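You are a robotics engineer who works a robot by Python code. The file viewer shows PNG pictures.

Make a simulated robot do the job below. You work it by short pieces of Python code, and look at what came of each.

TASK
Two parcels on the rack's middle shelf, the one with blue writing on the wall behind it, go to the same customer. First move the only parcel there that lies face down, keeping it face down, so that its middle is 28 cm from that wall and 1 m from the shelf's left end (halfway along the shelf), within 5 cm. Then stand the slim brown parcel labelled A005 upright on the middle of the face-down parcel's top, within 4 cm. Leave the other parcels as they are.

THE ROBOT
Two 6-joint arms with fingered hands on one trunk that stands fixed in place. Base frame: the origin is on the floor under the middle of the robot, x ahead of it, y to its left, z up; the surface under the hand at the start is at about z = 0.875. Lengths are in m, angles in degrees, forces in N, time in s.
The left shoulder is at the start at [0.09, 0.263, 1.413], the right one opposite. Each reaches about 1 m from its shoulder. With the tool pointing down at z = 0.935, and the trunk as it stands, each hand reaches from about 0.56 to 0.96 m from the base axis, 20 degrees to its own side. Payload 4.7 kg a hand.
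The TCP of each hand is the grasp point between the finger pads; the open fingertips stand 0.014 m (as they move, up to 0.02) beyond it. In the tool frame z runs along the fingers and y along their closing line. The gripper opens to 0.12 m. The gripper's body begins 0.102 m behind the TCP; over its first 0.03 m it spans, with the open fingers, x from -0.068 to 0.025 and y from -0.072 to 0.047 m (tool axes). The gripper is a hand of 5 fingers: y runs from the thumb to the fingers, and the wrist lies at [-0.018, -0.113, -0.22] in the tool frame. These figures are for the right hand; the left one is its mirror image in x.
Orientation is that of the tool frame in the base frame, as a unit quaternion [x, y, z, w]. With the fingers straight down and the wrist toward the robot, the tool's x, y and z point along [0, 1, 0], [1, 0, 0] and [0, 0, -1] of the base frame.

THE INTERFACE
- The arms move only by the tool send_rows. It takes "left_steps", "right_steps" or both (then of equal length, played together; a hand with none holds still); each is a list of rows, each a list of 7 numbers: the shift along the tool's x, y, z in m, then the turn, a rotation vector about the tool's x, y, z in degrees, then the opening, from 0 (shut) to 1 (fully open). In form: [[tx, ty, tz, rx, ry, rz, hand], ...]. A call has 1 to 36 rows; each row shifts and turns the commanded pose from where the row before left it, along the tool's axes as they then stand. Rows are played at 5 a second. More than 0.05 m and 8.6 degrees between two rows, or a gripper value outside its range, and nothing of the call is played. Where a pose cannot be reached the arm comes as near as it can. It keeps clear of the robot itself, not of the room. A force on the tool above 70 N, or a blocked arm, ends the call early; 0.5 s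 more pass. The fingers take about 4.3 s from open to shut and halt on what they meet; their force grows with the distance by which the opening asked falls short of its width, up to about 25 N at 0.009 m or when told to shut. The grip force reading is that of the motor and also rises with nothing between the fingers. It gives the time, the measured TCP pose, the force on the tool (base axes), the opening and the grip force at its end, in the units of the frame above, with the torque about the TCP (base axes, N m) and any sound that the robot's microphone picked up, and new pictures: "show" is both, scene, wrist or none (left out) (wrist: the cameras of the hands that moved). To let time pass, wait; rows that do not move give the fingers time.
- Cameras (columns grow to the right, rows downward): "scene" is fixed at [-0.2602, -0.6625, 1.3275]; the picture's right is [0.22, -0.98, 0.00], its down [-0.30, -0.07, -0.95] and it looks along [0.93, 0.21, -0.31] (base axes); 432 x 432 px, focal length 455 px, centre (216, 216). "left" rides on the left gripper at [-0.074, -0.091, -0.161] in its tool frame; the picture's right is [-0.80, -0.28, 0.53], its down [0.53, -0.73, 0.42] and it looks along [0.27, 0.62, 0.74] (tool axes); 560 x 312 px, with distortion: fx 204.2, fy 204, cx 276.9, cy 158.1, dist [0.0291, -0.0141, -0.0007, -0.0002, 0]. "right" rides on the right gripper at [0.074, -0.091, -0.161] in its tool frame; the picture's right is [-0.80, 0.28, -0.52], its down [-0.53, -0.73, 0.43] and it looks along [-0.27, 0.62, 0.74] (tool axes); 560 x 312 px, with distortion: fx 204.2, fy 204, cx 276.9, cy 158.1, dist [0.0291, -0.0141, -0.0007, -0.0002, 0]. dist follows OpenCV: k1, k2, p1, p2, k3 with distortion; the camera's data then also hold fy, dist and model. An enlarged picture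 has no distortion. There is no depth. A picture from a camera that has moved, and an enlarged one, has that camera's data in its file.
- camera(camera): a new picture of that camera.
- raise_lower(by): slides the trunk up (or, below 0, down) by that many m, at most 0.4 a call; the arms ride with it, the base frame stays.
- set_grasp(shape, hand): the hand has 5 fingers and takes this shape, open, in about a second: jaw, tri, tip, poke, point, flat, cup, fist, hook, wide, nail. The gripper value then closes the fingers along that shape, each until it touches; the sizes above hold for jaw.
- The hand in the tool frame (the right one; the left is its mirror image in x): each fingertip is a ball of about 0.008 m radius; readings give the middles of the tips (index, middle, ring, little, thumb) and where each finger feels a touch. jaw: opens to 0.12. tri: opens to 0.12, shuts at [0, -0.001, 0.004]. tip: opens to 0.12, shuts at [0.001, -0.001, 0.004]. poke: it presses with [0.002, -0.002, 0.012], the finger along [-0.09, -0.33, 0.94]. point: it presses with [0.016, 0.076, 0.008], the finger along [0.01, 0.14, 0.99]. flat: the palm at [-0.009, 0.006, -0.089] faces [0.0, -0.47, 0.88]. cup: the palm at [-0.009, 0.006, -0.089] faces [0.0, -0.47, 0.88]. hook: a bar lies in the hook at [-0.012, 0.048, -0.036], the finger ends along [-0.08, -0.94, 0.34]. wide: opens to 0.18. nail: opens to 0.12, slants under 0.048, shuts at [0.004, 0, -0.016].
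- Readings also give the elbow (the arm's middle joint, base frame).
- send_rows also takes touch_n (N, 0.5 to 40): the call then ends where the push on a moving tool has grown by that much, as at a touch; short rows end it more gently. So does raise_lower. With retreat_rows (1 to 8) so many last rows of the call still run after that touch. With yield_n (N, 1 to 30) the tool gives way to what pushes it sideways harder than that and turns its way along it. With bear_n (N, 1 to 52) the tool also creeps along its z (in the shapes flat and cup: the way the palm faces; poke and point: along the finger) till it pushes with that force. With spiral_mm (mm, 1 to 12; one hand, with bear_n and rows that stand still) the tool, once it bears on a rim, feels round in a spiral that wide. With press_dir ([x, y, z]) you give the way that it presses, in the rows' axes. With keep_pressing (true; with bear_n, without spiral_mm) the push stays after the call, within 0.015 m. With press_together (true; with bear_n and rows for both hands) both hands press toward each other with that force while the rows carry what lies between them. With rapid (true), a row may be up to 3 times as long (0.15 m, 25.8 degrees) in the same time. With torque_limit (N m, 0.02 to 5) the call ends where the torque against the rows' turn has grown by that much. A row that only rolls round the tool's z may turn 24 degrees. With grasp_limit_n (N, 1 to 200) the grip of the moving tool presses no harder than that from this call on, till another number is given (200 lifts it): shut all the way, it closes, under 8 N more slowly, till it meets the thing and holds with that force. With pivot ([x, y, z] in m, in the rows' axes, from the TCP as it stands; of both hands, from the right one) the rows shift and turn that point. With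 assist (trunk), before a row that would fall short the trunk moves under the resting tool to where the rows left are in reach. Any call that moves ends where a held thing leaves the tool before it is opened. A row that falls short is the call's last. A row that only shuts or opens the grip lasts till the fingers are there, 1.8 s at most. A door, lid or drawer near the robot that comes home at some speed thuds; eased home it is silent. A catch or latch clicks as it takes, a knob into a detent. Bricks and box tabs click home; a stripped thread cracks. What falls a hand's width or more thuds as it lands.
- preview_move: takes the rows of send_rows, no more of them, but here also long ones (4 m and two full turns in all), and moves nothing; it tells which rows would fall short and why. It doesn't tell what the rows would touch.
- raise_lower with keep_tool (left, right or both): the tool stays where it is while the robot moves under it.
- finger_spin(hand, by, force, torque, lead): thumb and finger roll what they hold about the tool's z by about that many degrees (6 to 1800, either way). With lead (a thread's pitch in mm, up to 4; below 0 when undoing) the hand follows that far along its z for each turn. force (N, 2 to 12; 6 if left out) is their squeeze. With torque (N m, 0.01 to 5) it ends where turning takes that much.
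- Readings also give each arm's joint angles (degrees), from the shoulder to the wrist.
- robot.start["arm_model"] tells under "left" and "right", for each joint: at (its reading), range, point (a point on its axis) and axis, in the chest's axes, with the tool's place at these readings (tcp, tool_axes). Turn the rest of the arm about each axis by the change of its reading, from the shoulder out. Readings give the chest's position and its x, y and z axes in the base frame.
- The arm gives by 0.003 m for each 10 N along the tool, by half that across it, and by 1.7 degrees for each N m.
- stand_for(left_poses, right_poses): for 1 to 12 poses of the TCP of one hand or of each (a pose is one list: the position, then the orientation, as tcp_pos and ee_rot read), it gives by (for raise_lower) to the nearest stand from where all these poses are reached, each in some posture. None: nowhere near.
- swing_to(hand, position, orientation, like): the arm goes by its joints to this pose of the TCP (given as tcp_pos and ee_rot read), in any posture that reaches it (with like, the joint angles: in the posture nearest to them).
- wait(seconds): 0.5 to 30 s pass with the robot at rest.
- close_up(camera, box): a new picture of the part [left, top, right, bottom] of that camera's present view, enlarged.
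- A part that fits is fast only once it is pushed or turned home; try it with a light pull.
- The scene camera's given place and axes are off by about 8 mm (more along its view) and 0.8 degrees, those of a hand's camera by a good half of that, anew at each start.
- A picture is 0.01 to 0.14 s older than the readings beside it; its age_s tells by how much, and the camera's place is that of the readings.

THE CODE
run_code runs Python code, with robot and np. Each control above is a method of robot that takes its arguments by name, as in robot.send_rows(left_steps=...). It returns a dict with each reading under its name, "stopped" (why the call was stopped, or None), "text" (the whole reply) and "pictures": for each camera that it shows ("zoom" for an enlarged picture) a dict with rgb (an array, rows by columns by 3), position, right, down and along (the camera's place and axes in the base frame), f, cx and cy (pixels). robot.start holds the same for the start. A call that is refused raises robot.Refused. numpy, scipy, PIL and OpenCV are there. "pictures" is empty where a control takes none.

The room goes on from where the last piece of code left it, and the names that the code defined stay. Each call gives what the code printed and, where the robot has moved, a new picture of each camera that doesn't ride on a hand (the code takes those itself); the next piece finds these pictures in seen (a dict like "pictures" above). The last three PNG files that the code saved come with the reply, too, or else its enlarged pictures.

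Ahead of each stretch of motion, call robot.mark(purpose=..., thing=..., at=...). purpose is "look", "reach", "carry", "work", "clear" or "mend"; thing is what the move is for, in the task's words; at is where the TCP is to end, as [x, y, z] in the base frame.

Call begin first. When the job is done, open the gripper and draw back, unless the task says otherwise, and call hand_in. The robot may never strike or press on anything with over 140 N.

Request:
begin()

```text
The code runs in /workdir/runs/start0.
time: 0.0
left_tcp_pos: [0.7083, -0.0362, 1.2648]
left_ee_rot: [0.707, 0.707, 0.0, 0.0]
left_force: [-0.5, -0.1, 0.3]
left_moment: [0.0, -0.03, 0.0]
left_finger_gap: 0.1195
left_gripper_force: 0.1
left_shape: jaw
left_fingertips: [[-0.0065, 0.0677, 0.0044], [0.0127, 0.0674, 0.0051], [0.0328, 0.0688, -0.0002], [0.051, 0.0675, -0.0218], [-0.0002, -0.0688, 0.0032]]
left_joint angles: [63.6, -15.7, 0.0, 91.6, -18.1, -115.8, 16.4]
left_elbow: [0.427, 0.0815, 1.2166]
right_tcp_pos: [0.728, -0.2669, 0.9413]
right_ee_rot: [0.707, 0.707, -0.001, -0.001]
right_force: [0.0, 0.9, -0.5]
right_moment: [0.0, -0.01, 0.01]
right_finger_gap: 0.1197
right_gripper_force: 0.0
right_shape: jaw
right_fingertips: [[0.0072, 0.0672, 0.0038], [-0.013, 0.0677, 0.0048], [-0.033, 0.0689, 0.0001], [-0.0504, 0.0669, -0.0218], [0.0004, -0.0686, 0.0028]]
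right_joint angles: [27.9, 10.4, 0.0, 90.6, 7.0, -80.2, 8.1]
right_elbow: [0.3072, -0.3233, 1.0466]
trunk travel left (down, up): [-0.878, 0.062]
chest position: [0.0063, -0.0027, 1.402]
chest axes: [[1.0, 0.0, -0.0048], [0.0, 1.0, 0.0013], [0.0048, -0.0013, 1.0]]
at 0 s; pictures: scene
```

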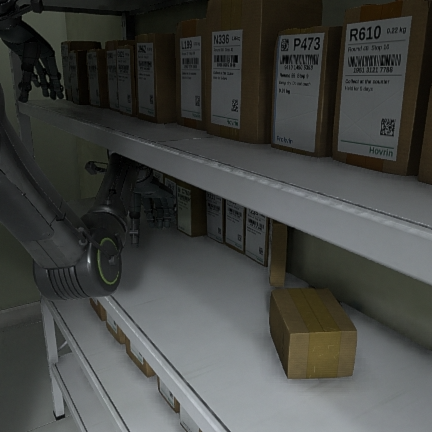

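```python
from PIL import Image
import json
print(robot.start.keys())
print(robot.start['arm_model'])
P={}
def save(p,name,scale=2):
    im=Image.fromarray(p['rgb']); im=im.resize((im.width*scale,im.height*scale),Image.LANCZOS); im.save(name)
for c in ['scene','left','right']:
    r=robot.camera(camera=c); p=list(r['pictures'].values())[0]; P[c]=p
    print(c,{k:v for k,v in p.items() if k!='rgb'})
    save(p,c+'.png')
```

```text
dict_keys(['stopped', 'text', 'time', 'left_tcp_pos', 'left_ee_rot', 'left_force', 'left_moment', 'left_finger_gap', 'left_gripper_force', 'left_shape', 'left_fingertips', 'left_joint angles', 'left_elbow', 'right_tcp_pos', 'right_ee_rot', 'right_force', 'right_moment', 'right_finger_gap', 'right_gripper_force', 'right_shape', 'right_fingertips', 'right_joint angles', 'right_elbow', 'trunk travel left (down, up)', 'chest position', 'chest axes', 'pictures', 'arm_model'])
{'left': {'at': [63.61, -15.68, 0.0, 91.62, -18.11, -115.84, 16.38], 'range': [[-66.0, 170.0], [-23.0, 147.0], [0.0, 0.0], [2.0, 144.0], [-164.0, 164.0], [-115.0, 115.0], [-172.0, 172.0]], 'point': [[0.0633, 0.1931, 0.0004], [0.0833, 0.265, 0.0122], [0.18, 0.2127, -0.0535], [0.4198, 0.082, -0.179], [0.4884, 0.0422, -0.1037], [0.5812, -0.0136, 0.0897], [0.6148, -0.0137, 0.0461]], 'axis': [[0.0014, -0.9557, -0.2942], [0.4404, -0.2636, 0.8582], [0.0, 0.0, 0.0], [-0.486, -0.8738, -0.019], [-0.4188, 0.2519, -0.8724], [-0.2235, -0.9598, -0.1698], [-0.6095, 0.0017, 0.7928]], 'slides': [False, False, False, False, False, False, False], 'tcp': [0.6968, -0.0319, -0.1295], 'tool_axes': [[-0.0001, 1.0, -0.0021], [1.0, 0.0001, 0.0097], [0.0097, -0.0021, -1.0]]}, 'right': {'at': [27.87, 10.41, 0.0, 90.55, 7.02, -80.24, 8.12], 'range': [[-66.0, 170.0], [-23.0, 147.0], [0.0, 0.0], [2.0, 144.0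], [-164.0, 164.0], [-115.0, 115.0], [-172.0, 172.0]], 'point': [[0.0633, -0.1894, 0.0009], [0.0737, -0.2642, 0.0035], [0.1337, -0.2831, -0.1081], [0.3023, -0.3228, -0.3538], [0.4093, -0.3129, -0.334], [0.6038, -0.2819, -0.2322], [0.6372, -0.2819, -0.2758]], 'axis': [[-0.0014, -0.9549, 0.2968], [-0.8819, -0.1387, -0.4506], [0.0, 0.0, 0.0], [0.0542, -0.9792, 0.1953], [0.8773, 0.1402, 0.459], [0.1122, -0.9898, 0.0879], [0.6086, -0.0015, -0.7935]], 'slides': [False, False, False, False, False, False, False], 'tcp': [0.7191, -0.2644, -0.4516], 'tool_axes': [[0.0, 1.0, -0.0019], [1.0, 0.0001, 0.0085], [0.0085, -0.0019, -1.0]]}}
scene {'position': array([-0.2602, -0.6625,  1.3275]), 'right': array([ 0.2187, -0.9758,  0.    ]), 'down': array([-0.2998, -0.0672, -0.9516]), 'along': array([ 0.9286,  0.2082, -0.3073]), 'f': 455.1, 'cx': 216.0, 'cy': 216.0, 'age_s': 0.104}
left {'position': array([ 0.6176, -0.1092,  1.4254]), 'right': array([-0.2789, -0.8035, -0.5259]), 'down': array([-0.7315,  0.5326, -0.4258]), 'along': array([ 0.6222,  0.2659, -0.7363]), 'f': 204.2, 'cx': 276.9, 'cy': 158.1, 'fy': 204.0, 'dist': array([ 0.0291, -0.0141, -0.0007, -0.0002,  0.    ]), 'model': 'radial', 'age_s': 0.028}
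right {'position': array([ 0.638 , -0.1931,  1.1043]), 'right': array([ 0.2792, -0.8046,  0.5242]), 'down': array([-0.7326, -0.5313, -0.4254]), 'along': array([ 0.6208, -0.2653, -0.7378]), 'f': 204.2, 'cx': 276.9, 'cy': 158.1, 'fy': 204.0, 'dist': array([ 0.0291, -0.0141, -0.0007, -0.0002,  0.    ]), 'model': 'radial', 'age_s': 0.027}
at 0 s; pictures: scene.png, left.png, right.png
```

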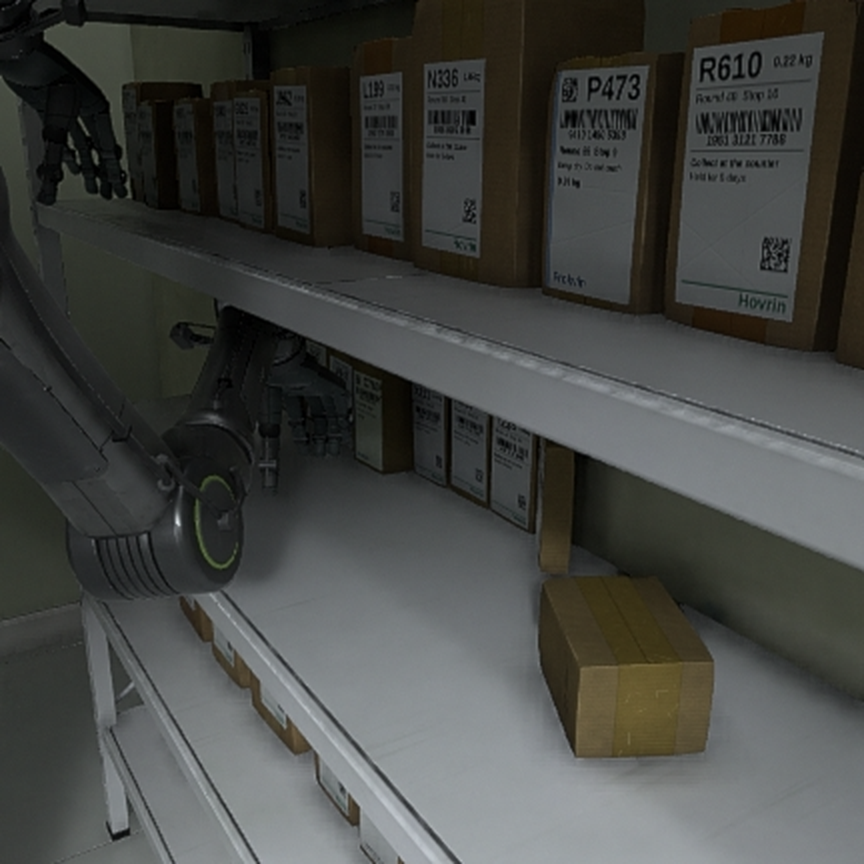

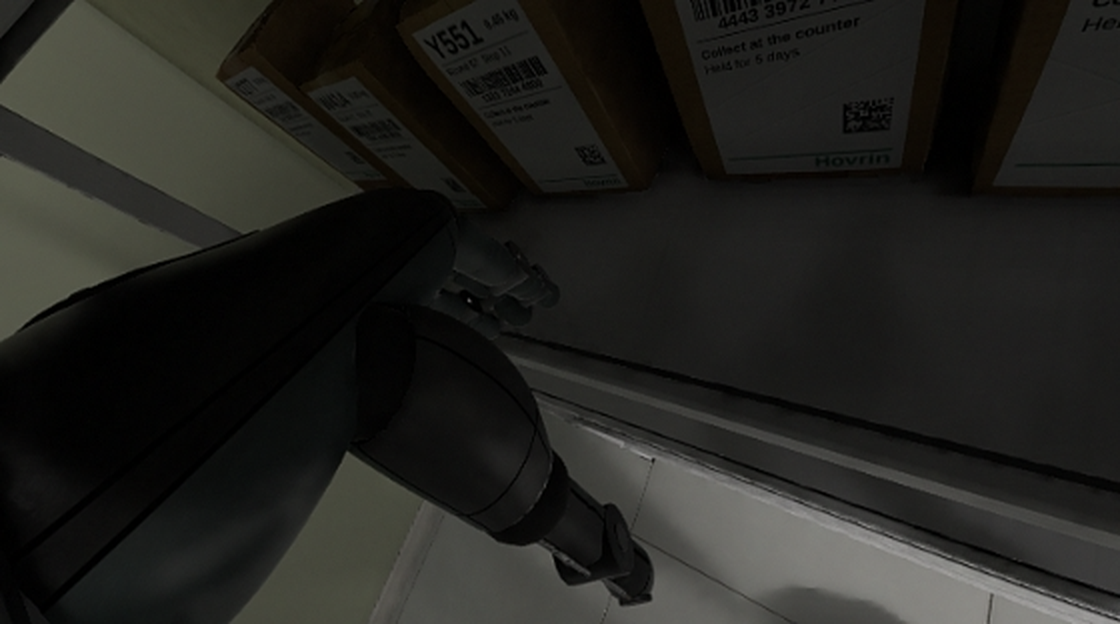

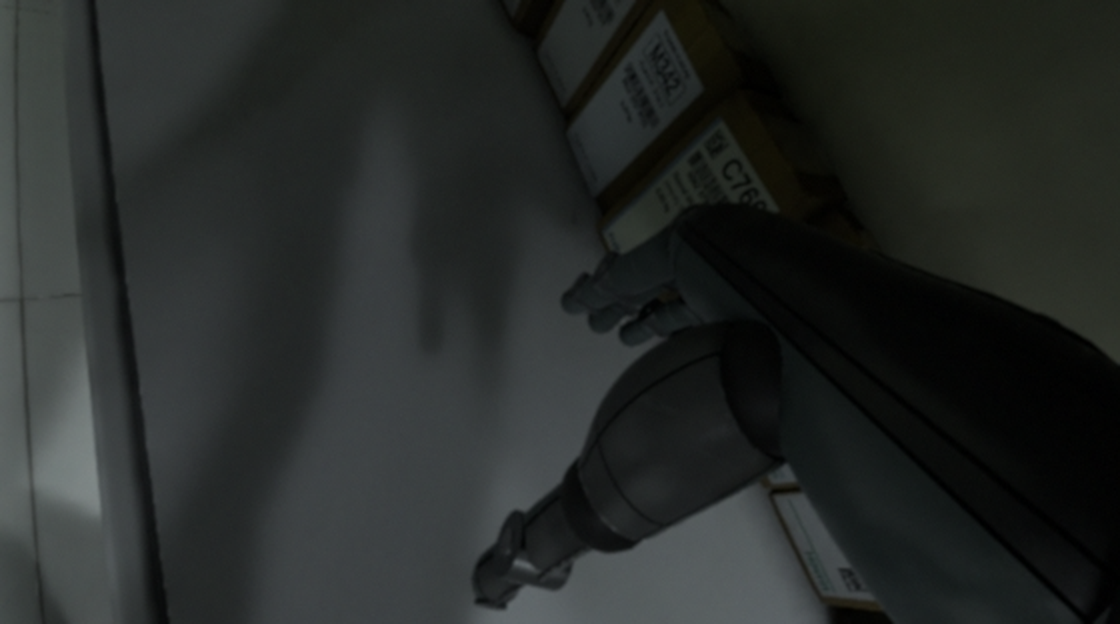

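```python
import cv2
def enh(rgb,g=0.6):
    a=(rgb/255.)**g
    return (a*255).clip(0,255).astype(np.uint8)
def zoom(cam,box,name,g=0.65,scale=2):
    r=robot.close_up(camera=cam,box=box); p=r['pictures']['zoom']
    im=Image.fromarray(enh(p['rgb'],g)); im=im.resize((im.width*scale,im.height*scale),Image.LANCZOS); im.save(name)
    print(name,p['rgb'].shape,{k:v for k,v in p.items() if k!='rgb'})
    return p
Z1=zoom('scene',[160,160,304,304],'z1.png')
Z2=zoom('scene',[250,260,380,390],'z2.png')
Z3=zoom('scene',[0,216,216,432],'z3.png')
```

```text
z1.png (432, 432, 3) {'position': array([-0.2602, -0.6625,  1.3275]), 'right': array([ 0.2187, -0.9758,  0.    ]), 'down': array([-0.2998, -0.0672, -0.9516]), 'along': array([ 0.9286,  0.2082, -0.3073]), 'f': 1365.2, 'cx': 168.0, 'cy': 168.0, 'age_s': 0.104}
z2.png (432, 432, 3) {'position': array([-0.2602, -0.6625,  1.3275]), 'right': array([ 0.2187, -0.9758,  0.    ]), 'down': array([-0.2998, -0.0672, -0.9516]), 'along': array([ 0.9286,  0.2082, -0.3073]), 'f': 1512.2, 'cx': -113.0, 'cy': -146.2, 'age_s': 0.104}
z3.png (432, 432, 3) {'position': array([-0.2602, -0.6625,  1.3275]), 'right': array([ 0.2187, -0.9758,  0.    ]), 'down': array([-0.2998, -0.0672, -0.9516]), 'along': array([ 0.9286,  0.2082, -0.3073]), 'f': 910.1, 'cx': 432.0, 'cy': 0.0, 'age_s': 0.104}
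at 0 s; pictures: z1.png, z2.png, z3.png
```

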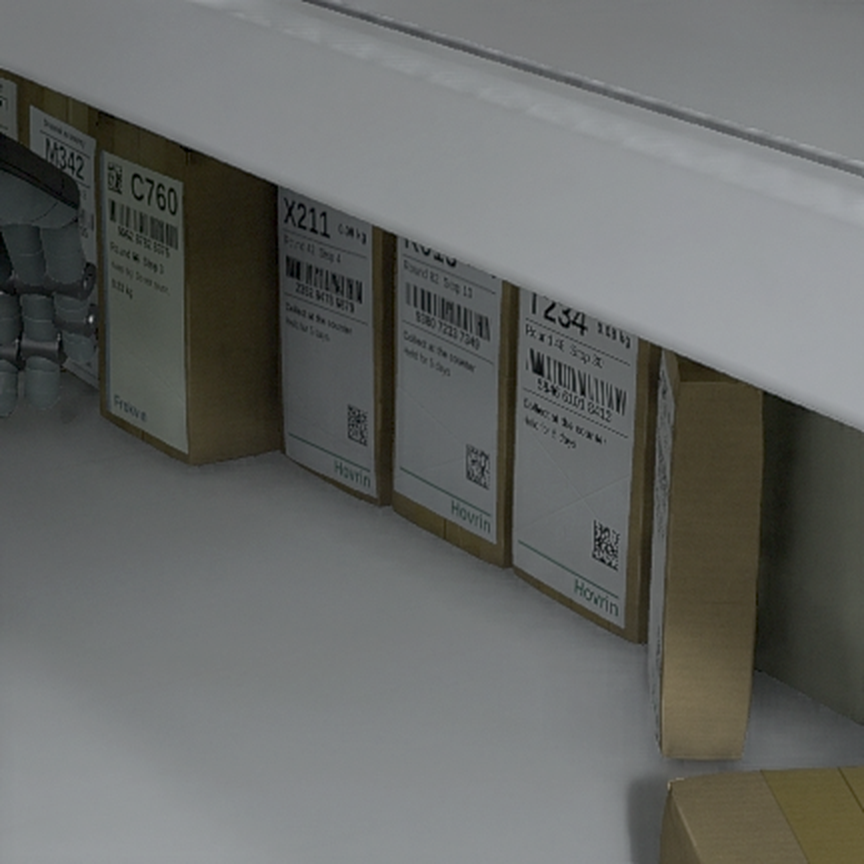

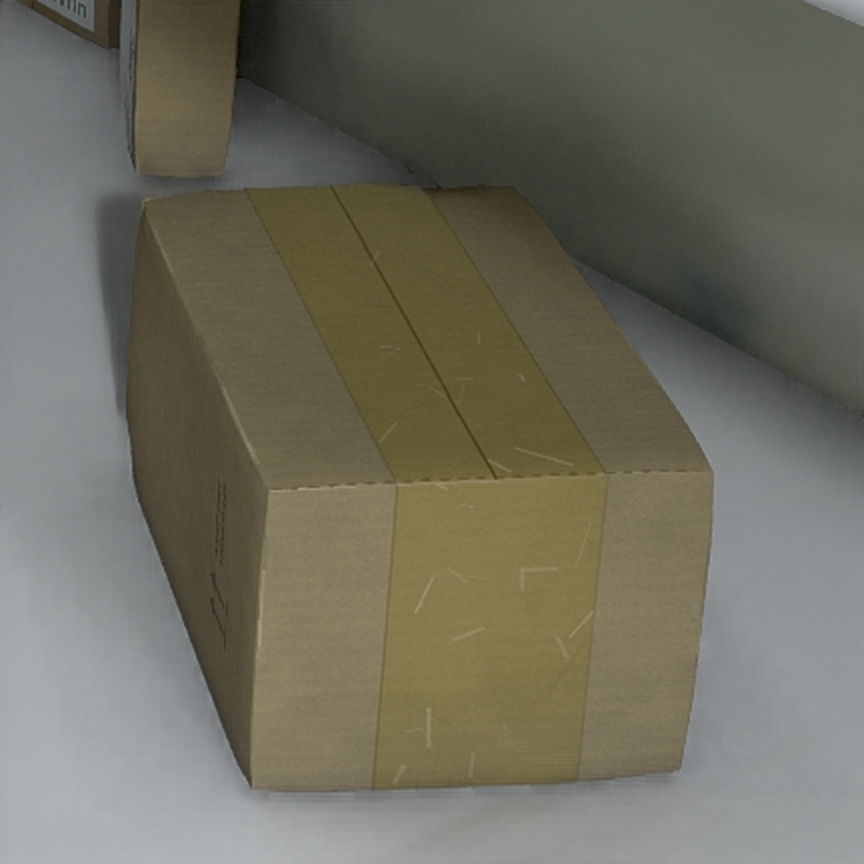

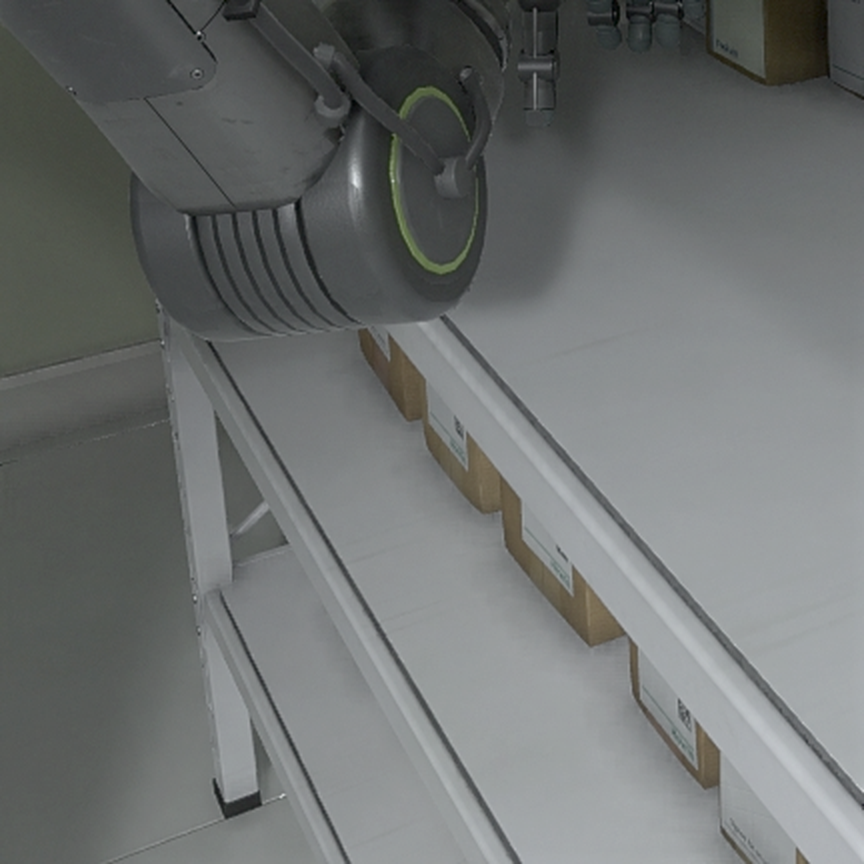

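```python
from scipy.spatial.transform import Rotation as R
np.set_printoptions(precision=4,suppress=True)
def ray(p,u,v):
    if 'dist' in p:
        K=np.array([[p['f'],0,p['cx']],[0,p['fy'],p['cy']],[0,0,1]])
        x,y=cv2.undistortPoints(np.array([[[u,v]]],float),K,np.array(p['dist']))[0,0]
    else:
        x=(u-p['cx'])/p['f'];y=(v-p['cy'])/p['f']
    d=np.array(p['along'])+x*np.array(p['right'])+y*np.array(p['down'])
    return np.array(p['position']),d/np.linalg.norm(d)
def onz(p,u,v,z,s=2):
    o,d=ray(p,u/s,v/s); return o+d*(z-o[2])/d[2]
def proj(p,X,s=2):
    d=np.array(X)-p['position']; c=np.array([d@p['right'],d@p['down'],d@p['along']])
    x,y=c[0]/c[2],c[1]/c[2]
    if 'dist' in p:
        k1,k2,p1,p2,k3=p['dist']; r2=x*x+y*y; k=1+k1*r2+k2*r2*r2
        x,y=x*k+2*p1*x*y+p2*(r2+2*x*x), y*k+p1*(r2+2*y*y)+2*p2*x*y
    return np.array([(x*p['f']+p['cx'])*s,(y*p.get('fy',p['f'])+p['cy'])*s])
S=P['scene']
print('front edge mid (dark line)',onz(Z3,445,318,.875),onz(Z3,864,808,.875), onz(S,455,860,.875))
print('wall line',onz(Z2,245,80,.875),onz(Z2,580,260,.875),onz(Z2,860,412,.875))
print('box bottom',onz(Z2,252,790,.875),onz(Z2,680,772,.875),onz(Z2,133,485,.875))
print('slim bottom',onz(Z1,662,757,.875),onz(Z1,743,759,.875),onz(Z1,648,690,.875))
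for q in [(100,415),(190,463),(283,452),(383,505),(505,568),(635,642)]: print(q,onz(Z1,*q,.875))
print('right cam front edge',onz(P['right'],92,0,.875),onz(P['right'],130,320,.875),onz(P['right'],165,620,.875))
for q in [(537,50),(567,120),(598,205),(606,250),(828,605),(768,490)]: print(q,onz(P['right'],*q,.875))
print('leg foot',onz(Z3,222,817,0),onz(Z3,260,805,0),onz(Z3,213,795,0))
print('skirting',onz(Z3,0,462,0),onz(Z3,165,420,0))
```

```text
front edge mid (dark line) [ 0.529  -0.2601  0.875 ] [ 0.2331 -0.5519  0.875 ] [ 0.2153 -0.5714  0.875 ]
wall line [ 0.7267 -0.6114  0.875 ] [ 0.6165 -0.7228  0.875 ] [ 0.5417 -0.7975  0.875 ]
box bottom [ 0.3376 -0.6416  0.875 ] [ 0.3659 -0.7384  0.875 ] [ 0.4593 -0.6009  0.875 ]
slim bottom [ 0.6452 -0.5814  0.875 ] [ 0.6501 -0.6104  0.875 ] [ 0.7009 -0.5701  0.875 ]
(100, 415) [ 0.9575 -0.2698  0.875 ]
(190, 463) [ 0.902  -0.3314  0.875 ]
(283, 452) [ 0.9261 -0.3706  0.875 ]
(383, 505) [ 0.869  -0.4311  0.875 ]
(505, 568) [ 0.8084 -0.4969  0.875 ]
(635, 642) [ 0.7443 -0.56    0.875 ]
right cam front edge [0.8377 0.0469 0.875 ] [ 0.6969 -0.0941  0.875 ] [ 0.6111 -0.1783  0.875 ]
(537, 50) [ 1.1501 -0.1409  0.875 ]
(567, 120) [ 1.0718 -0.2097  0.875 ]
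(598, 205) [ 0.9826 -0.2773  0.875 ]
(606, 250) [ 0.9333 -0.3005  0.875 ]
(828, 605) [ 0.7359 -0.5831  0.875 ]
(768, 490) [ 0.8003 -0.5158  0.875 ]
leg foot [1.0356 0.2814 0.    ] [1.0587 0.2532 0.    ] [1.0609 0.3068 0.    ]
skirting [1.5507 0.9202 0.    ] [1.6936 0.7672 0.    ]
at 0 s; pictures: none, as the robot has not moved
```

```python
U=np.array([1,1,0])/2**.5; N=np.array([1,-1,0])/2**.5; ZZ=np.array([0,0,1.])
def rk(X): return np.array([X@U,X@N,X[2]])
def W(u,n,z): return u*U+n*N+z*ZZ
def onn(p,u,v,n,s=2):
    o,d=ray(p,u/s,v/s); return o+d*(n-o@N)/(d@N)
for n in [0.54,0.557]:
  print(n)
  for q in [(864,450),(864,470),(864,560),(400,312),(400,375),(40,205),(40,225),(250,268),(250,315)]:
    print(q,rk(onn(S,*q,n)))
Z4=zoom('scene',[0,0,144,144],'z4.png',g=0.5)
Z5=zoom('scene',[60,130,204,274],'z5.png',g=0.5)
Z6=zoom('scene',[0,90,144,234],'z6.png',g=0.5)
```

```text
0.54
(864, 450) [-0.499   0.54    1.2356]
(864, 470) [-0.5     0.54    1.2293]
(864, 560) [-0.5046  0.54    1.2004]
(400, 312) [-0.2157  0.54    1.2348]
(400, 375) [-0.215   0.54    1.1983]
(40, 205) [0.8523 0.54   1.2317]
(40, 225) [0.874  0.54   1.2006]
(250, 268) [0.0087 0.54   1.2337]
(250, 315) [0.0147 0.54   1.1968]
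0.557
(864, 450) [-0.4888  0.557   1.2295]
(864, 470) [-0.4899  0.557   1.2228]
(864, 560) [-0.4948  0.557   1.192 ]
(400, 312) [-0.1867  0.557   1.2287]
(400, 375) [-0.1859  0.557   1.1897]
(40, 205) [0.9524 0.557  1.2253]
(40, 225) [0.9756 0.557  1.1922]
(250, 268) [0.0527 0.557  1.2275]
(250, 315) [0.0591 0.557  1.1881]
z4.png (432, 432, 3) {'position': array([-0.2602, -0.6625,  1.3275]), 'right': array([ 0.2187, -0.9758,  0.    ]), 'down': array([-0.2998, -0.0672, -0.9516]), 'along': array([ 0.9286,  0.2082, -0.3073]), 'f': 1365.2, 'cx': 648.0, 'cy': 648.0, 'age_s': 0.104}
z5.png (432, 432, 3) {'position': array([-0.2602, -0.6625,  1.3275]), 'right': array([ 0.2187, -0.9758,  0.    ]), 'down': array([-0.2998, -0.0672, -0.9516]), 'along': array([ 0.9286,  0.2082, -0.3073]), 'f': 1365.2, 'cx': 468.0, 'cy': 258.0, 'age_s': 0.104}
z6.png (432, 432, 3) {'position': array([-0.2602, -0.6625,  1.3275]), 'right': array([ 0.2187, -0.9758,  0.    ]), 'down': array([-0.2998, -0.0672, -0.9516]), 'along': array([ 0.9286,  0.2082, -0.3073]), 'f': 1365.2, 'cx': 648.0, 'cy': 378.0, 'age_s': 0.104}
at 0 s; pictures: z4.png, z5.png, z6.png
```

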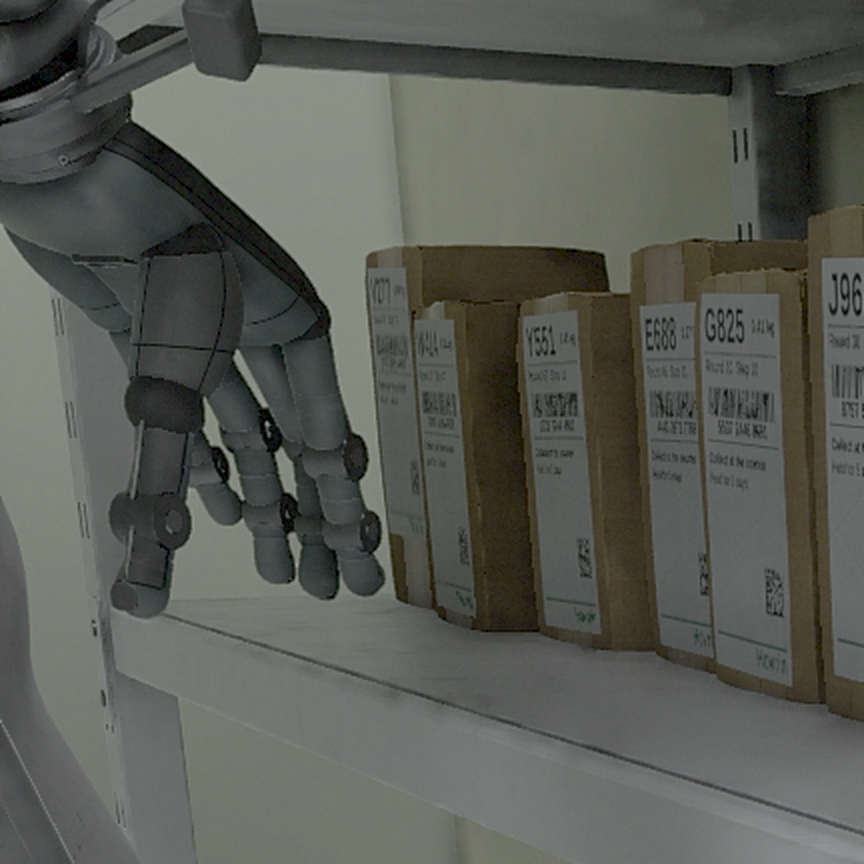

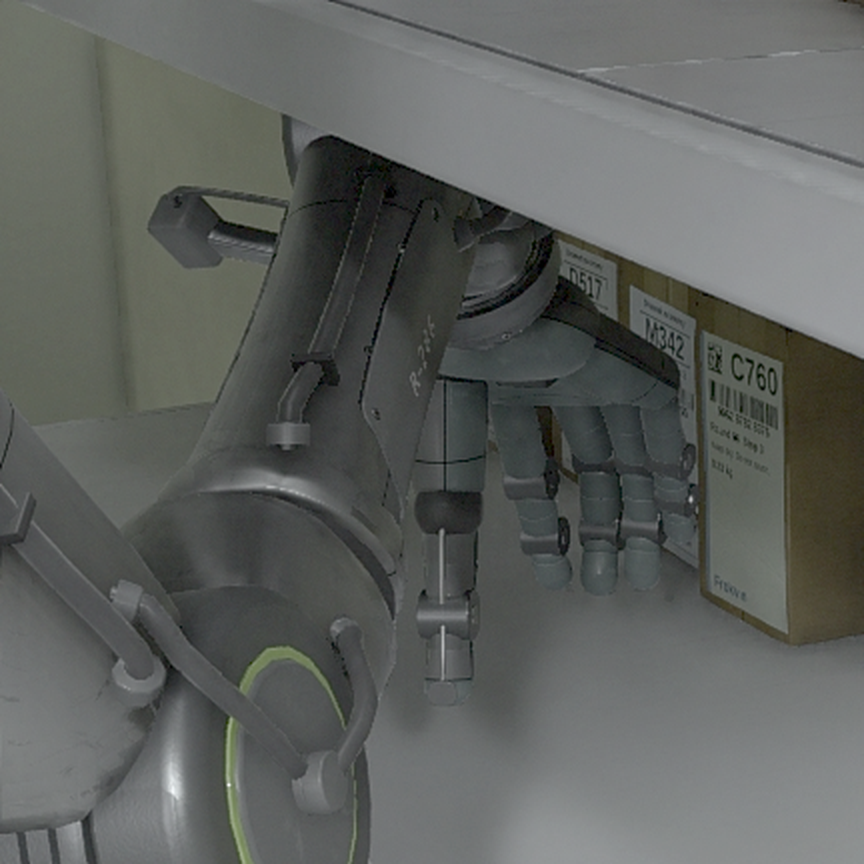

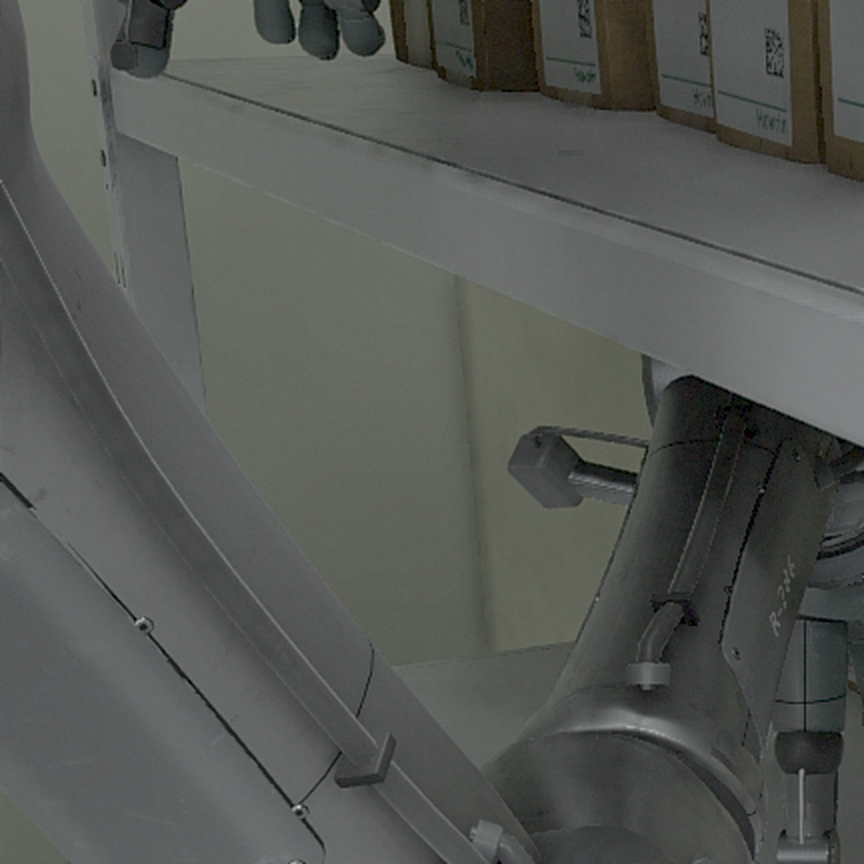

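```python
st=robot.start
def pose(r,h): return np.array(r[h+'_tcp_pos']),R.from_quat(r[h+'_ee_rot'])
for h,Z in [('right',Z5),('left',Z4)]:
    p,q=pose(st,h)
    for t in st[h+'_fingertips']:
        X=p+q.apply(t); print(h,X,proj(Z,X))
print(proj(Z5,P['right']['position']),proj(Z4,P['left']['position']))
Z7=zoom('scene',[250,205,322,277+20-20],'z7.png',g=0.55)
Z8=zoom('scene',[10,280,160,430],'z8.png',g=0.55)
Z9=zoom('right',[360,210,462,312],'z9.png',g=0.5)
```

```text
right [ 0.7952 -0.2597  0.9373] [561.8021 580.1915]
right [ 0.7957 -0.2799  0.9363] [606.5597 585.3779]
right [ 0.7969 -0.2999  0.941 ] [651.2366 577.5408]
right [ 0.795  -0.3173  0.9629] [687.1048 533.3819]
right [ 0.6594 -0.2665  0.9387] [456.8189 691.024 ]
left [ 0.776  -0.0427  1.2604] [367.3066 587.6607]
left [ 0.7757 -0.0235  1.2597] [324.5747 588.851 ]
left [ 0.7771 -0.0034  1.265 ] [280.8377 574.6701]
left [0.7758 0.0148 1.2866] [232.9858 519.7022]
left [ 0.6395 -0.0364  1.2616] [149.1322 606.2646]
[221.9922 274.6525] [240.7201 102.4996]
z7.png (432, 432, 3) {'position': array([-0.2602, -0.6625,  1.3275]), 'right': array([ 0.2187, -0.9758,  0.    ]), 'down': array([-0.2998, -0.0672, -0.9516]), 'along': array([ 0.9286,  0.2082, -0.3073]), 'f': 2730.4, 'cx': -204.0, 'cy': 66.0, 'age_s': 0.104}
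z8.png (432, 432, 3) {'position': array([-0.2602, -0.6625,  1.3275]), 'right': array([ 0.2187, -0.9758,  0.    ]), 'down': array([-0.2998, -0.0672, -0.9516]), 'along': array([ 0.9286,  0.2082, -0.3073]), 'f': 1310.6, 'cx': 593.3, 'cy': -184.3, 'age_s': 0.104}
z9.png (312, 560, 3) {'position': array([ 0.638 , -0.1931,  1.1043]), 'right': array([ 0.2792, -0.8046,  0.5242]), 'down': array([-0.7326, -0.5313, -0.4254]), 'along': array([ 0.6208, -0.2653, -0.7378]), 'f': 629.9, 'cx': -129.0, 'cy': -158.5, 'age_s': 0.027}
at 0 s; pictures: z7.png, z8.png, z9.png
```

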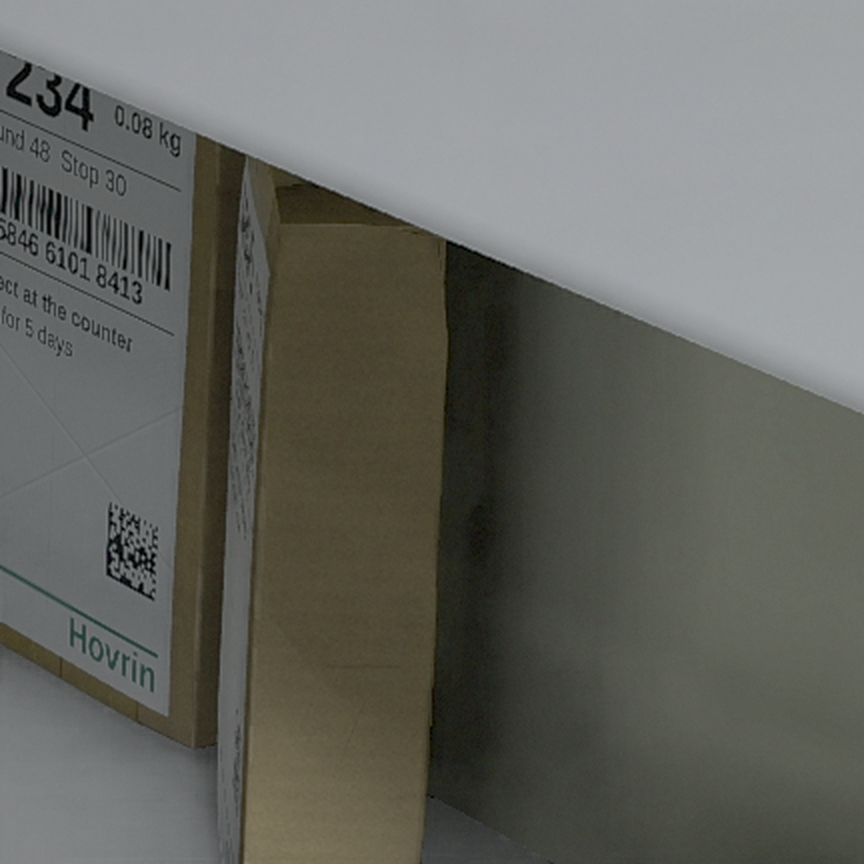

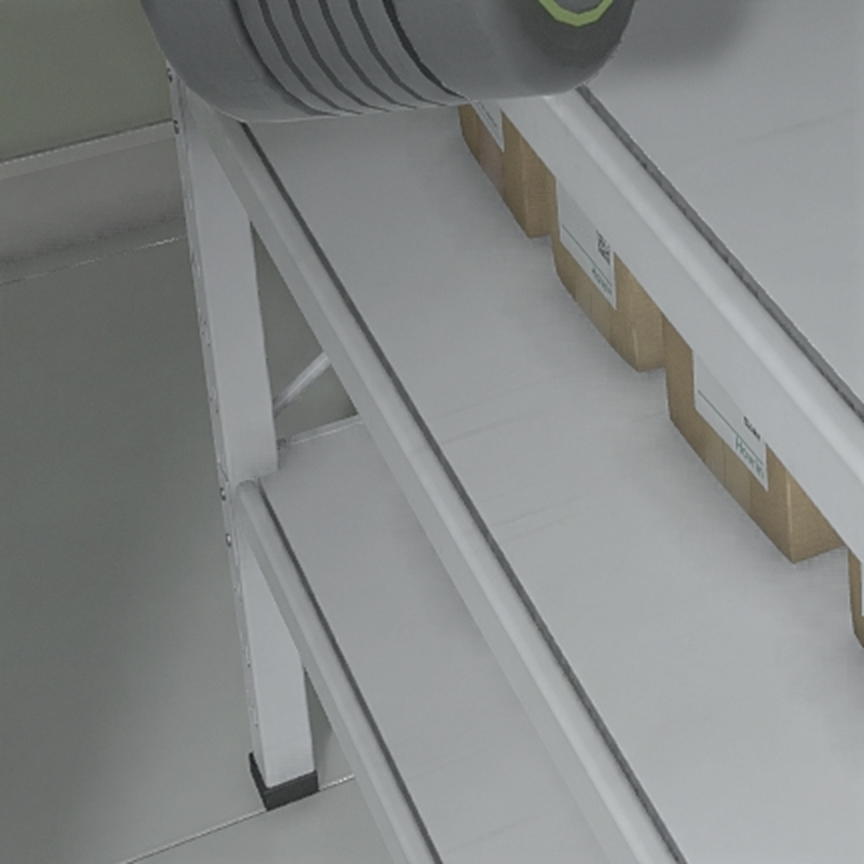

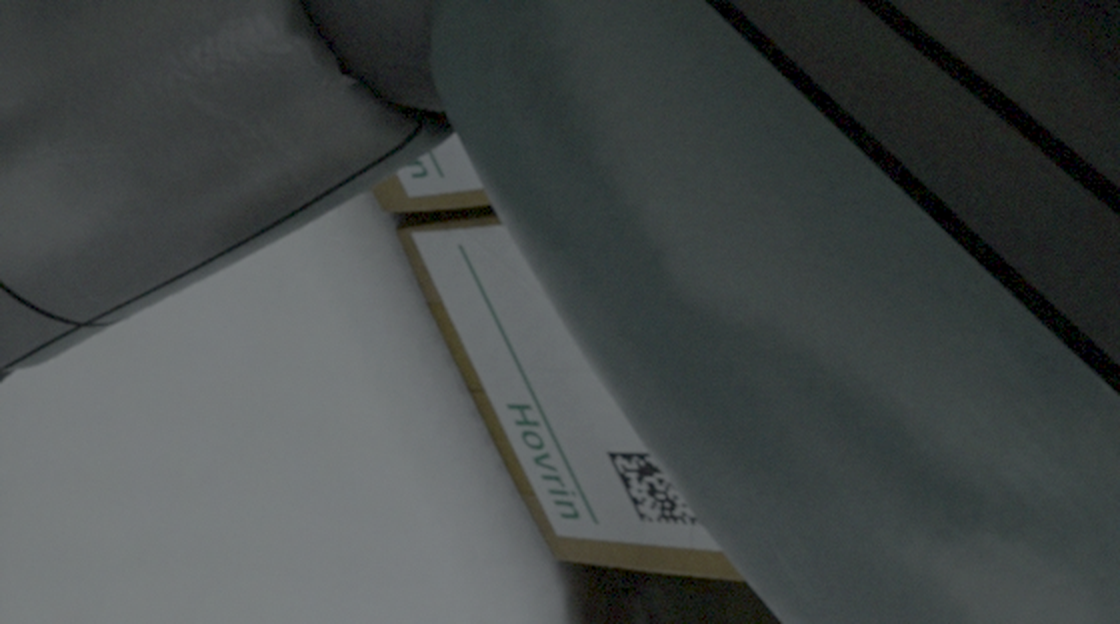

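```python
from scipy.optimize import least_squares
def corr(p,x):
    q=dict(p); Rm=R.from_rotvec(x[3:6])
    q['position']=np.array(p['position'])+x[:3]
    for k in ['right','down','along']: q[k]=Rm.apply(p[k])
    return q
obs=[]
p,q=pose(st,'right'); T=st['right_fingertips']
for i,uv in [(0,(552,570)),(1,(599,575)),(2,(643,570)),(4,(448,685))]: obs.append((Z5,p+q.apply(T[i]),uv))
p,q=pose(st,'left'); T=st['left_fingertips']
for i,uv in [(0,(363,576)),(1,(319,580)),(2,(274,565)),(3,(226,508)),(4,(144,594))]: obs.append((Z4,p+q.apply(T[i]),uv))
def f(x):
    r=[]
    for Z,X,uv in obs: r+=list((proj(corr(Z,x),X)-uv)/3)
    return np.r_[r,x[:3]/0.006,x[3:]/0.01]
xs=least_squares(f,np.zeros(6)).x; print(xs,f(xs))
C=lambda p:corr(p,xs)
print('front',rk(onz(C(Z3),445,318,.875)),rk(onz(C(Z3),864,808,.875)))
print('wall',[rk(onz(C(Z2),*q,.875)) for q in [(245,80),(580,260),(860,412)]])
print('foot',[rk(onz(C(Z8),*q,0)) for q in [(267,810),(319,791),(250,772)]])
print('low shelf dark line',[rk(onn(C(Z8),*q,0.558)) for q in [(258,484),(440,862),(245,125),(680,862)]])
print('low shelf left end',[rk(onz(C(Z8),*q,0.175)) for q in [(285,445),(355,422),(258,480),(275,472)]])
print('upper dark line',[rk(onn(C(Z5),*q,0.558)) for q in [(335,2),(580,73),(862,163)]],[rk(onn(C(Z4),*q,0.558)) for q in [(165,613),(500,715),(862,826)]])
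print('seam',[rk(onz(C(Z5),*q,1.225)) for q in [(590,71),(860,50)]])
print('rear post',[rk(onn(C(Z4),*q,0.94)) for q in [(750,150),(808,150)]])
def boxpts(b):
    cx,cy,yaw,L,Wd,H=b[:6]; z0=b[6] if len(b)>6 else .875
    a=np.array([np.cos(yaw),np.sin(yaw),0]); c=np.array([-np.sin(yaw),np.cos(yaw),0])
    return {(i,j,k):np.array([cx,cy,z0])+i*L/2*a+j*Wd/2*c+k*H*ZZ for i in(-1,1) for j in(-1,1) for k in(0,1)}
ob=[((-1,1,0),(252,790)),((-1,-1,0),(682,772)),((1,1,0),(131,480)),((-1,1,1),(267,489)),((-1,-1,1),(714,470)),((1,1,1),(142,195)),((1,-1,1),(516,184))]
def f(b):
    B=boxpts(b); return np.concatenate([proj(C(Z2),B[k])-uv for k,uv in ob])
s=least_squares(f,[.41,-.67,.3,.14,.1,.08]); bA=s.x; print(bA,np.degrees(bA[2]),s.fun, rk(np.r_[bA[:2],0]))
ob2=[(Z1,(-1,1,0),(661,757)),(Z1,(-1,-1,0),(745,759)),(Z7,(-1,1,1),(277,224)),(Z7,(-1,-1,1),(447,230)),(Z1,(1,1,0),(647,680))]
def f(b):
    B=boxpts(b); return np.concatenate([proj(C(Z),B[k])-uv for Z,k,uv in ob2])
s=least_squares(f,[.68,-.59,.2,.08,.03,.14]); bB=s.x; print(bB,np.degrees(bB[2]),s.fun)
Z10=zoom('scene',[245,240,317,312],'z10.png',g=0.55)
Z11=zoom('scene',[288,220,432,364],'z11.png',g=0.55)
Z12=zoom('right',[200,0,480,156],'z12.png',g=0.45)
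```

```text
[-0.0015 -0.0005  0.0007 -0.0049  0.0016 -0.0016] [ 0.5323  0.6031 -0.2319  0.7183 -0.0096 -0.1692  0.1113 -0.9532 -0.5328
  0.3894 -0.1294 -0.6127  0.2846 -0.4116  0.3626  0.1755 -0.3232  0.3289
 -0.2444 -0.0904  0.1086 -0.4925  0.1609 -0.1602]
front [0.1814 0.5582 0.875 ] [-0.23    0.5558  0.875 ]
wall [array([0.0751, 0.946 , 0.875 ]), array([-0.0803,  0.9477,  0.875 ]), array([-0.1855,  0.9482,  0.875 ])]
foot [array([0.9124, 0.5395, 0.    ]), array([0.9115, 0.5745, 0.    ]), array([0.9555, 0.5387, 0.    ])]
low shelf dark line [array([0.9027, 0.558 , 0.2618]), array([0.5159, 0.558 , 0.2615]), array([0.8041, 0.558 , 0.5713]), array([0.1341, 0.558 , 0.5649])]
low shelf left end [array([1.0657, 0.6084, 0.175 ]), array([1.0669, 0.6592, 0.175 ]), array([1.0341, 0.5815, 0.175 ]), array([1.0371, 0.5941, 0.175 ])]
upper dark line [array([0.0921, 0.558 , 1.2267]), array([-0.0678,  0.558 ,  1.2281]), array([-0.1964,  0.558 ,  1.2275])] [array([0.8212, 0.558 , 1.2282]), array([0.2729, 0.558 , 1.2287]), array([-0.0232,  0.558 ,  1.2288])]
seam [array([-0.0482,  0.5699,  1.225 ]), array([-0.052,  0.644,  1.225])]
rear post [array([0.9741, 0.94  , 1.4692]), array([0.8887, 0.94  , 1.4635])]
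[ 0.4129 -0.6728  0.3101  0.1365  0.1019  0.0819] 17.766247780210655 [-2.0443  6.6469 -2.6496  0.3218 -1.1697 -8.4922  2.6213 -2.5051  0.7986
 -4.6506  0.5049  6.1615  1.9393  2.5556] [-0.1838  0.7677  0.    ]
[ 0.6756 -0.5942  0.1858  0.0656  0.0297  0.1441] 10.643040335961203 [ 0.1689  0.2278 -2.0172 -0.2095 -0.3745  1.7371  0.9903 -1.6973  0.5937
 -0.1042]
z10.png (432, 432, 3) {'position': array([-0.2602, -0.6625,  1.3275]), 'right': array([ 0.2187, -0.9758,  0.    ]), 'down': array([-0.2998, -0.0672, -0.9516]), 'along': array([ 0.9286,  0.2082, -0.3073]), 'f': 2730.4, 'cx': -174.0, 'cy': -144.0, 'age_s': 0.104}
z11.png (432, 432, 3) {'position': array([-0.2602, -0.6625,  1.3275]), 'right': array([ 0.2187, -0.9758,  0.    ]), 'down': array([-0.2998, -0.0672, -0.9516]), 'along': array([ 0.9286,  0.2082, -0.3073]), 'f': 1365.2, 'cx': -216.0, 'cy': -12.0, 'age_s': 0.104}
z12.png (312, 560, 3) {'position': array([ 0.638 , -0.1931,  1.1043]), 'right': array([ 0.2792, -0.8046,  0.5242]), 'down': array([-0.7326, -0.5313, -0.4254]), 'along': array([ 0.6208, -0.2653, -0.7378]), 'f': 412.1, 'cx': 154.5, 'cy': 315.4, 'age_s': 0.027}
at 0 s; pictures: z10.png, z11.png, z12.png
```

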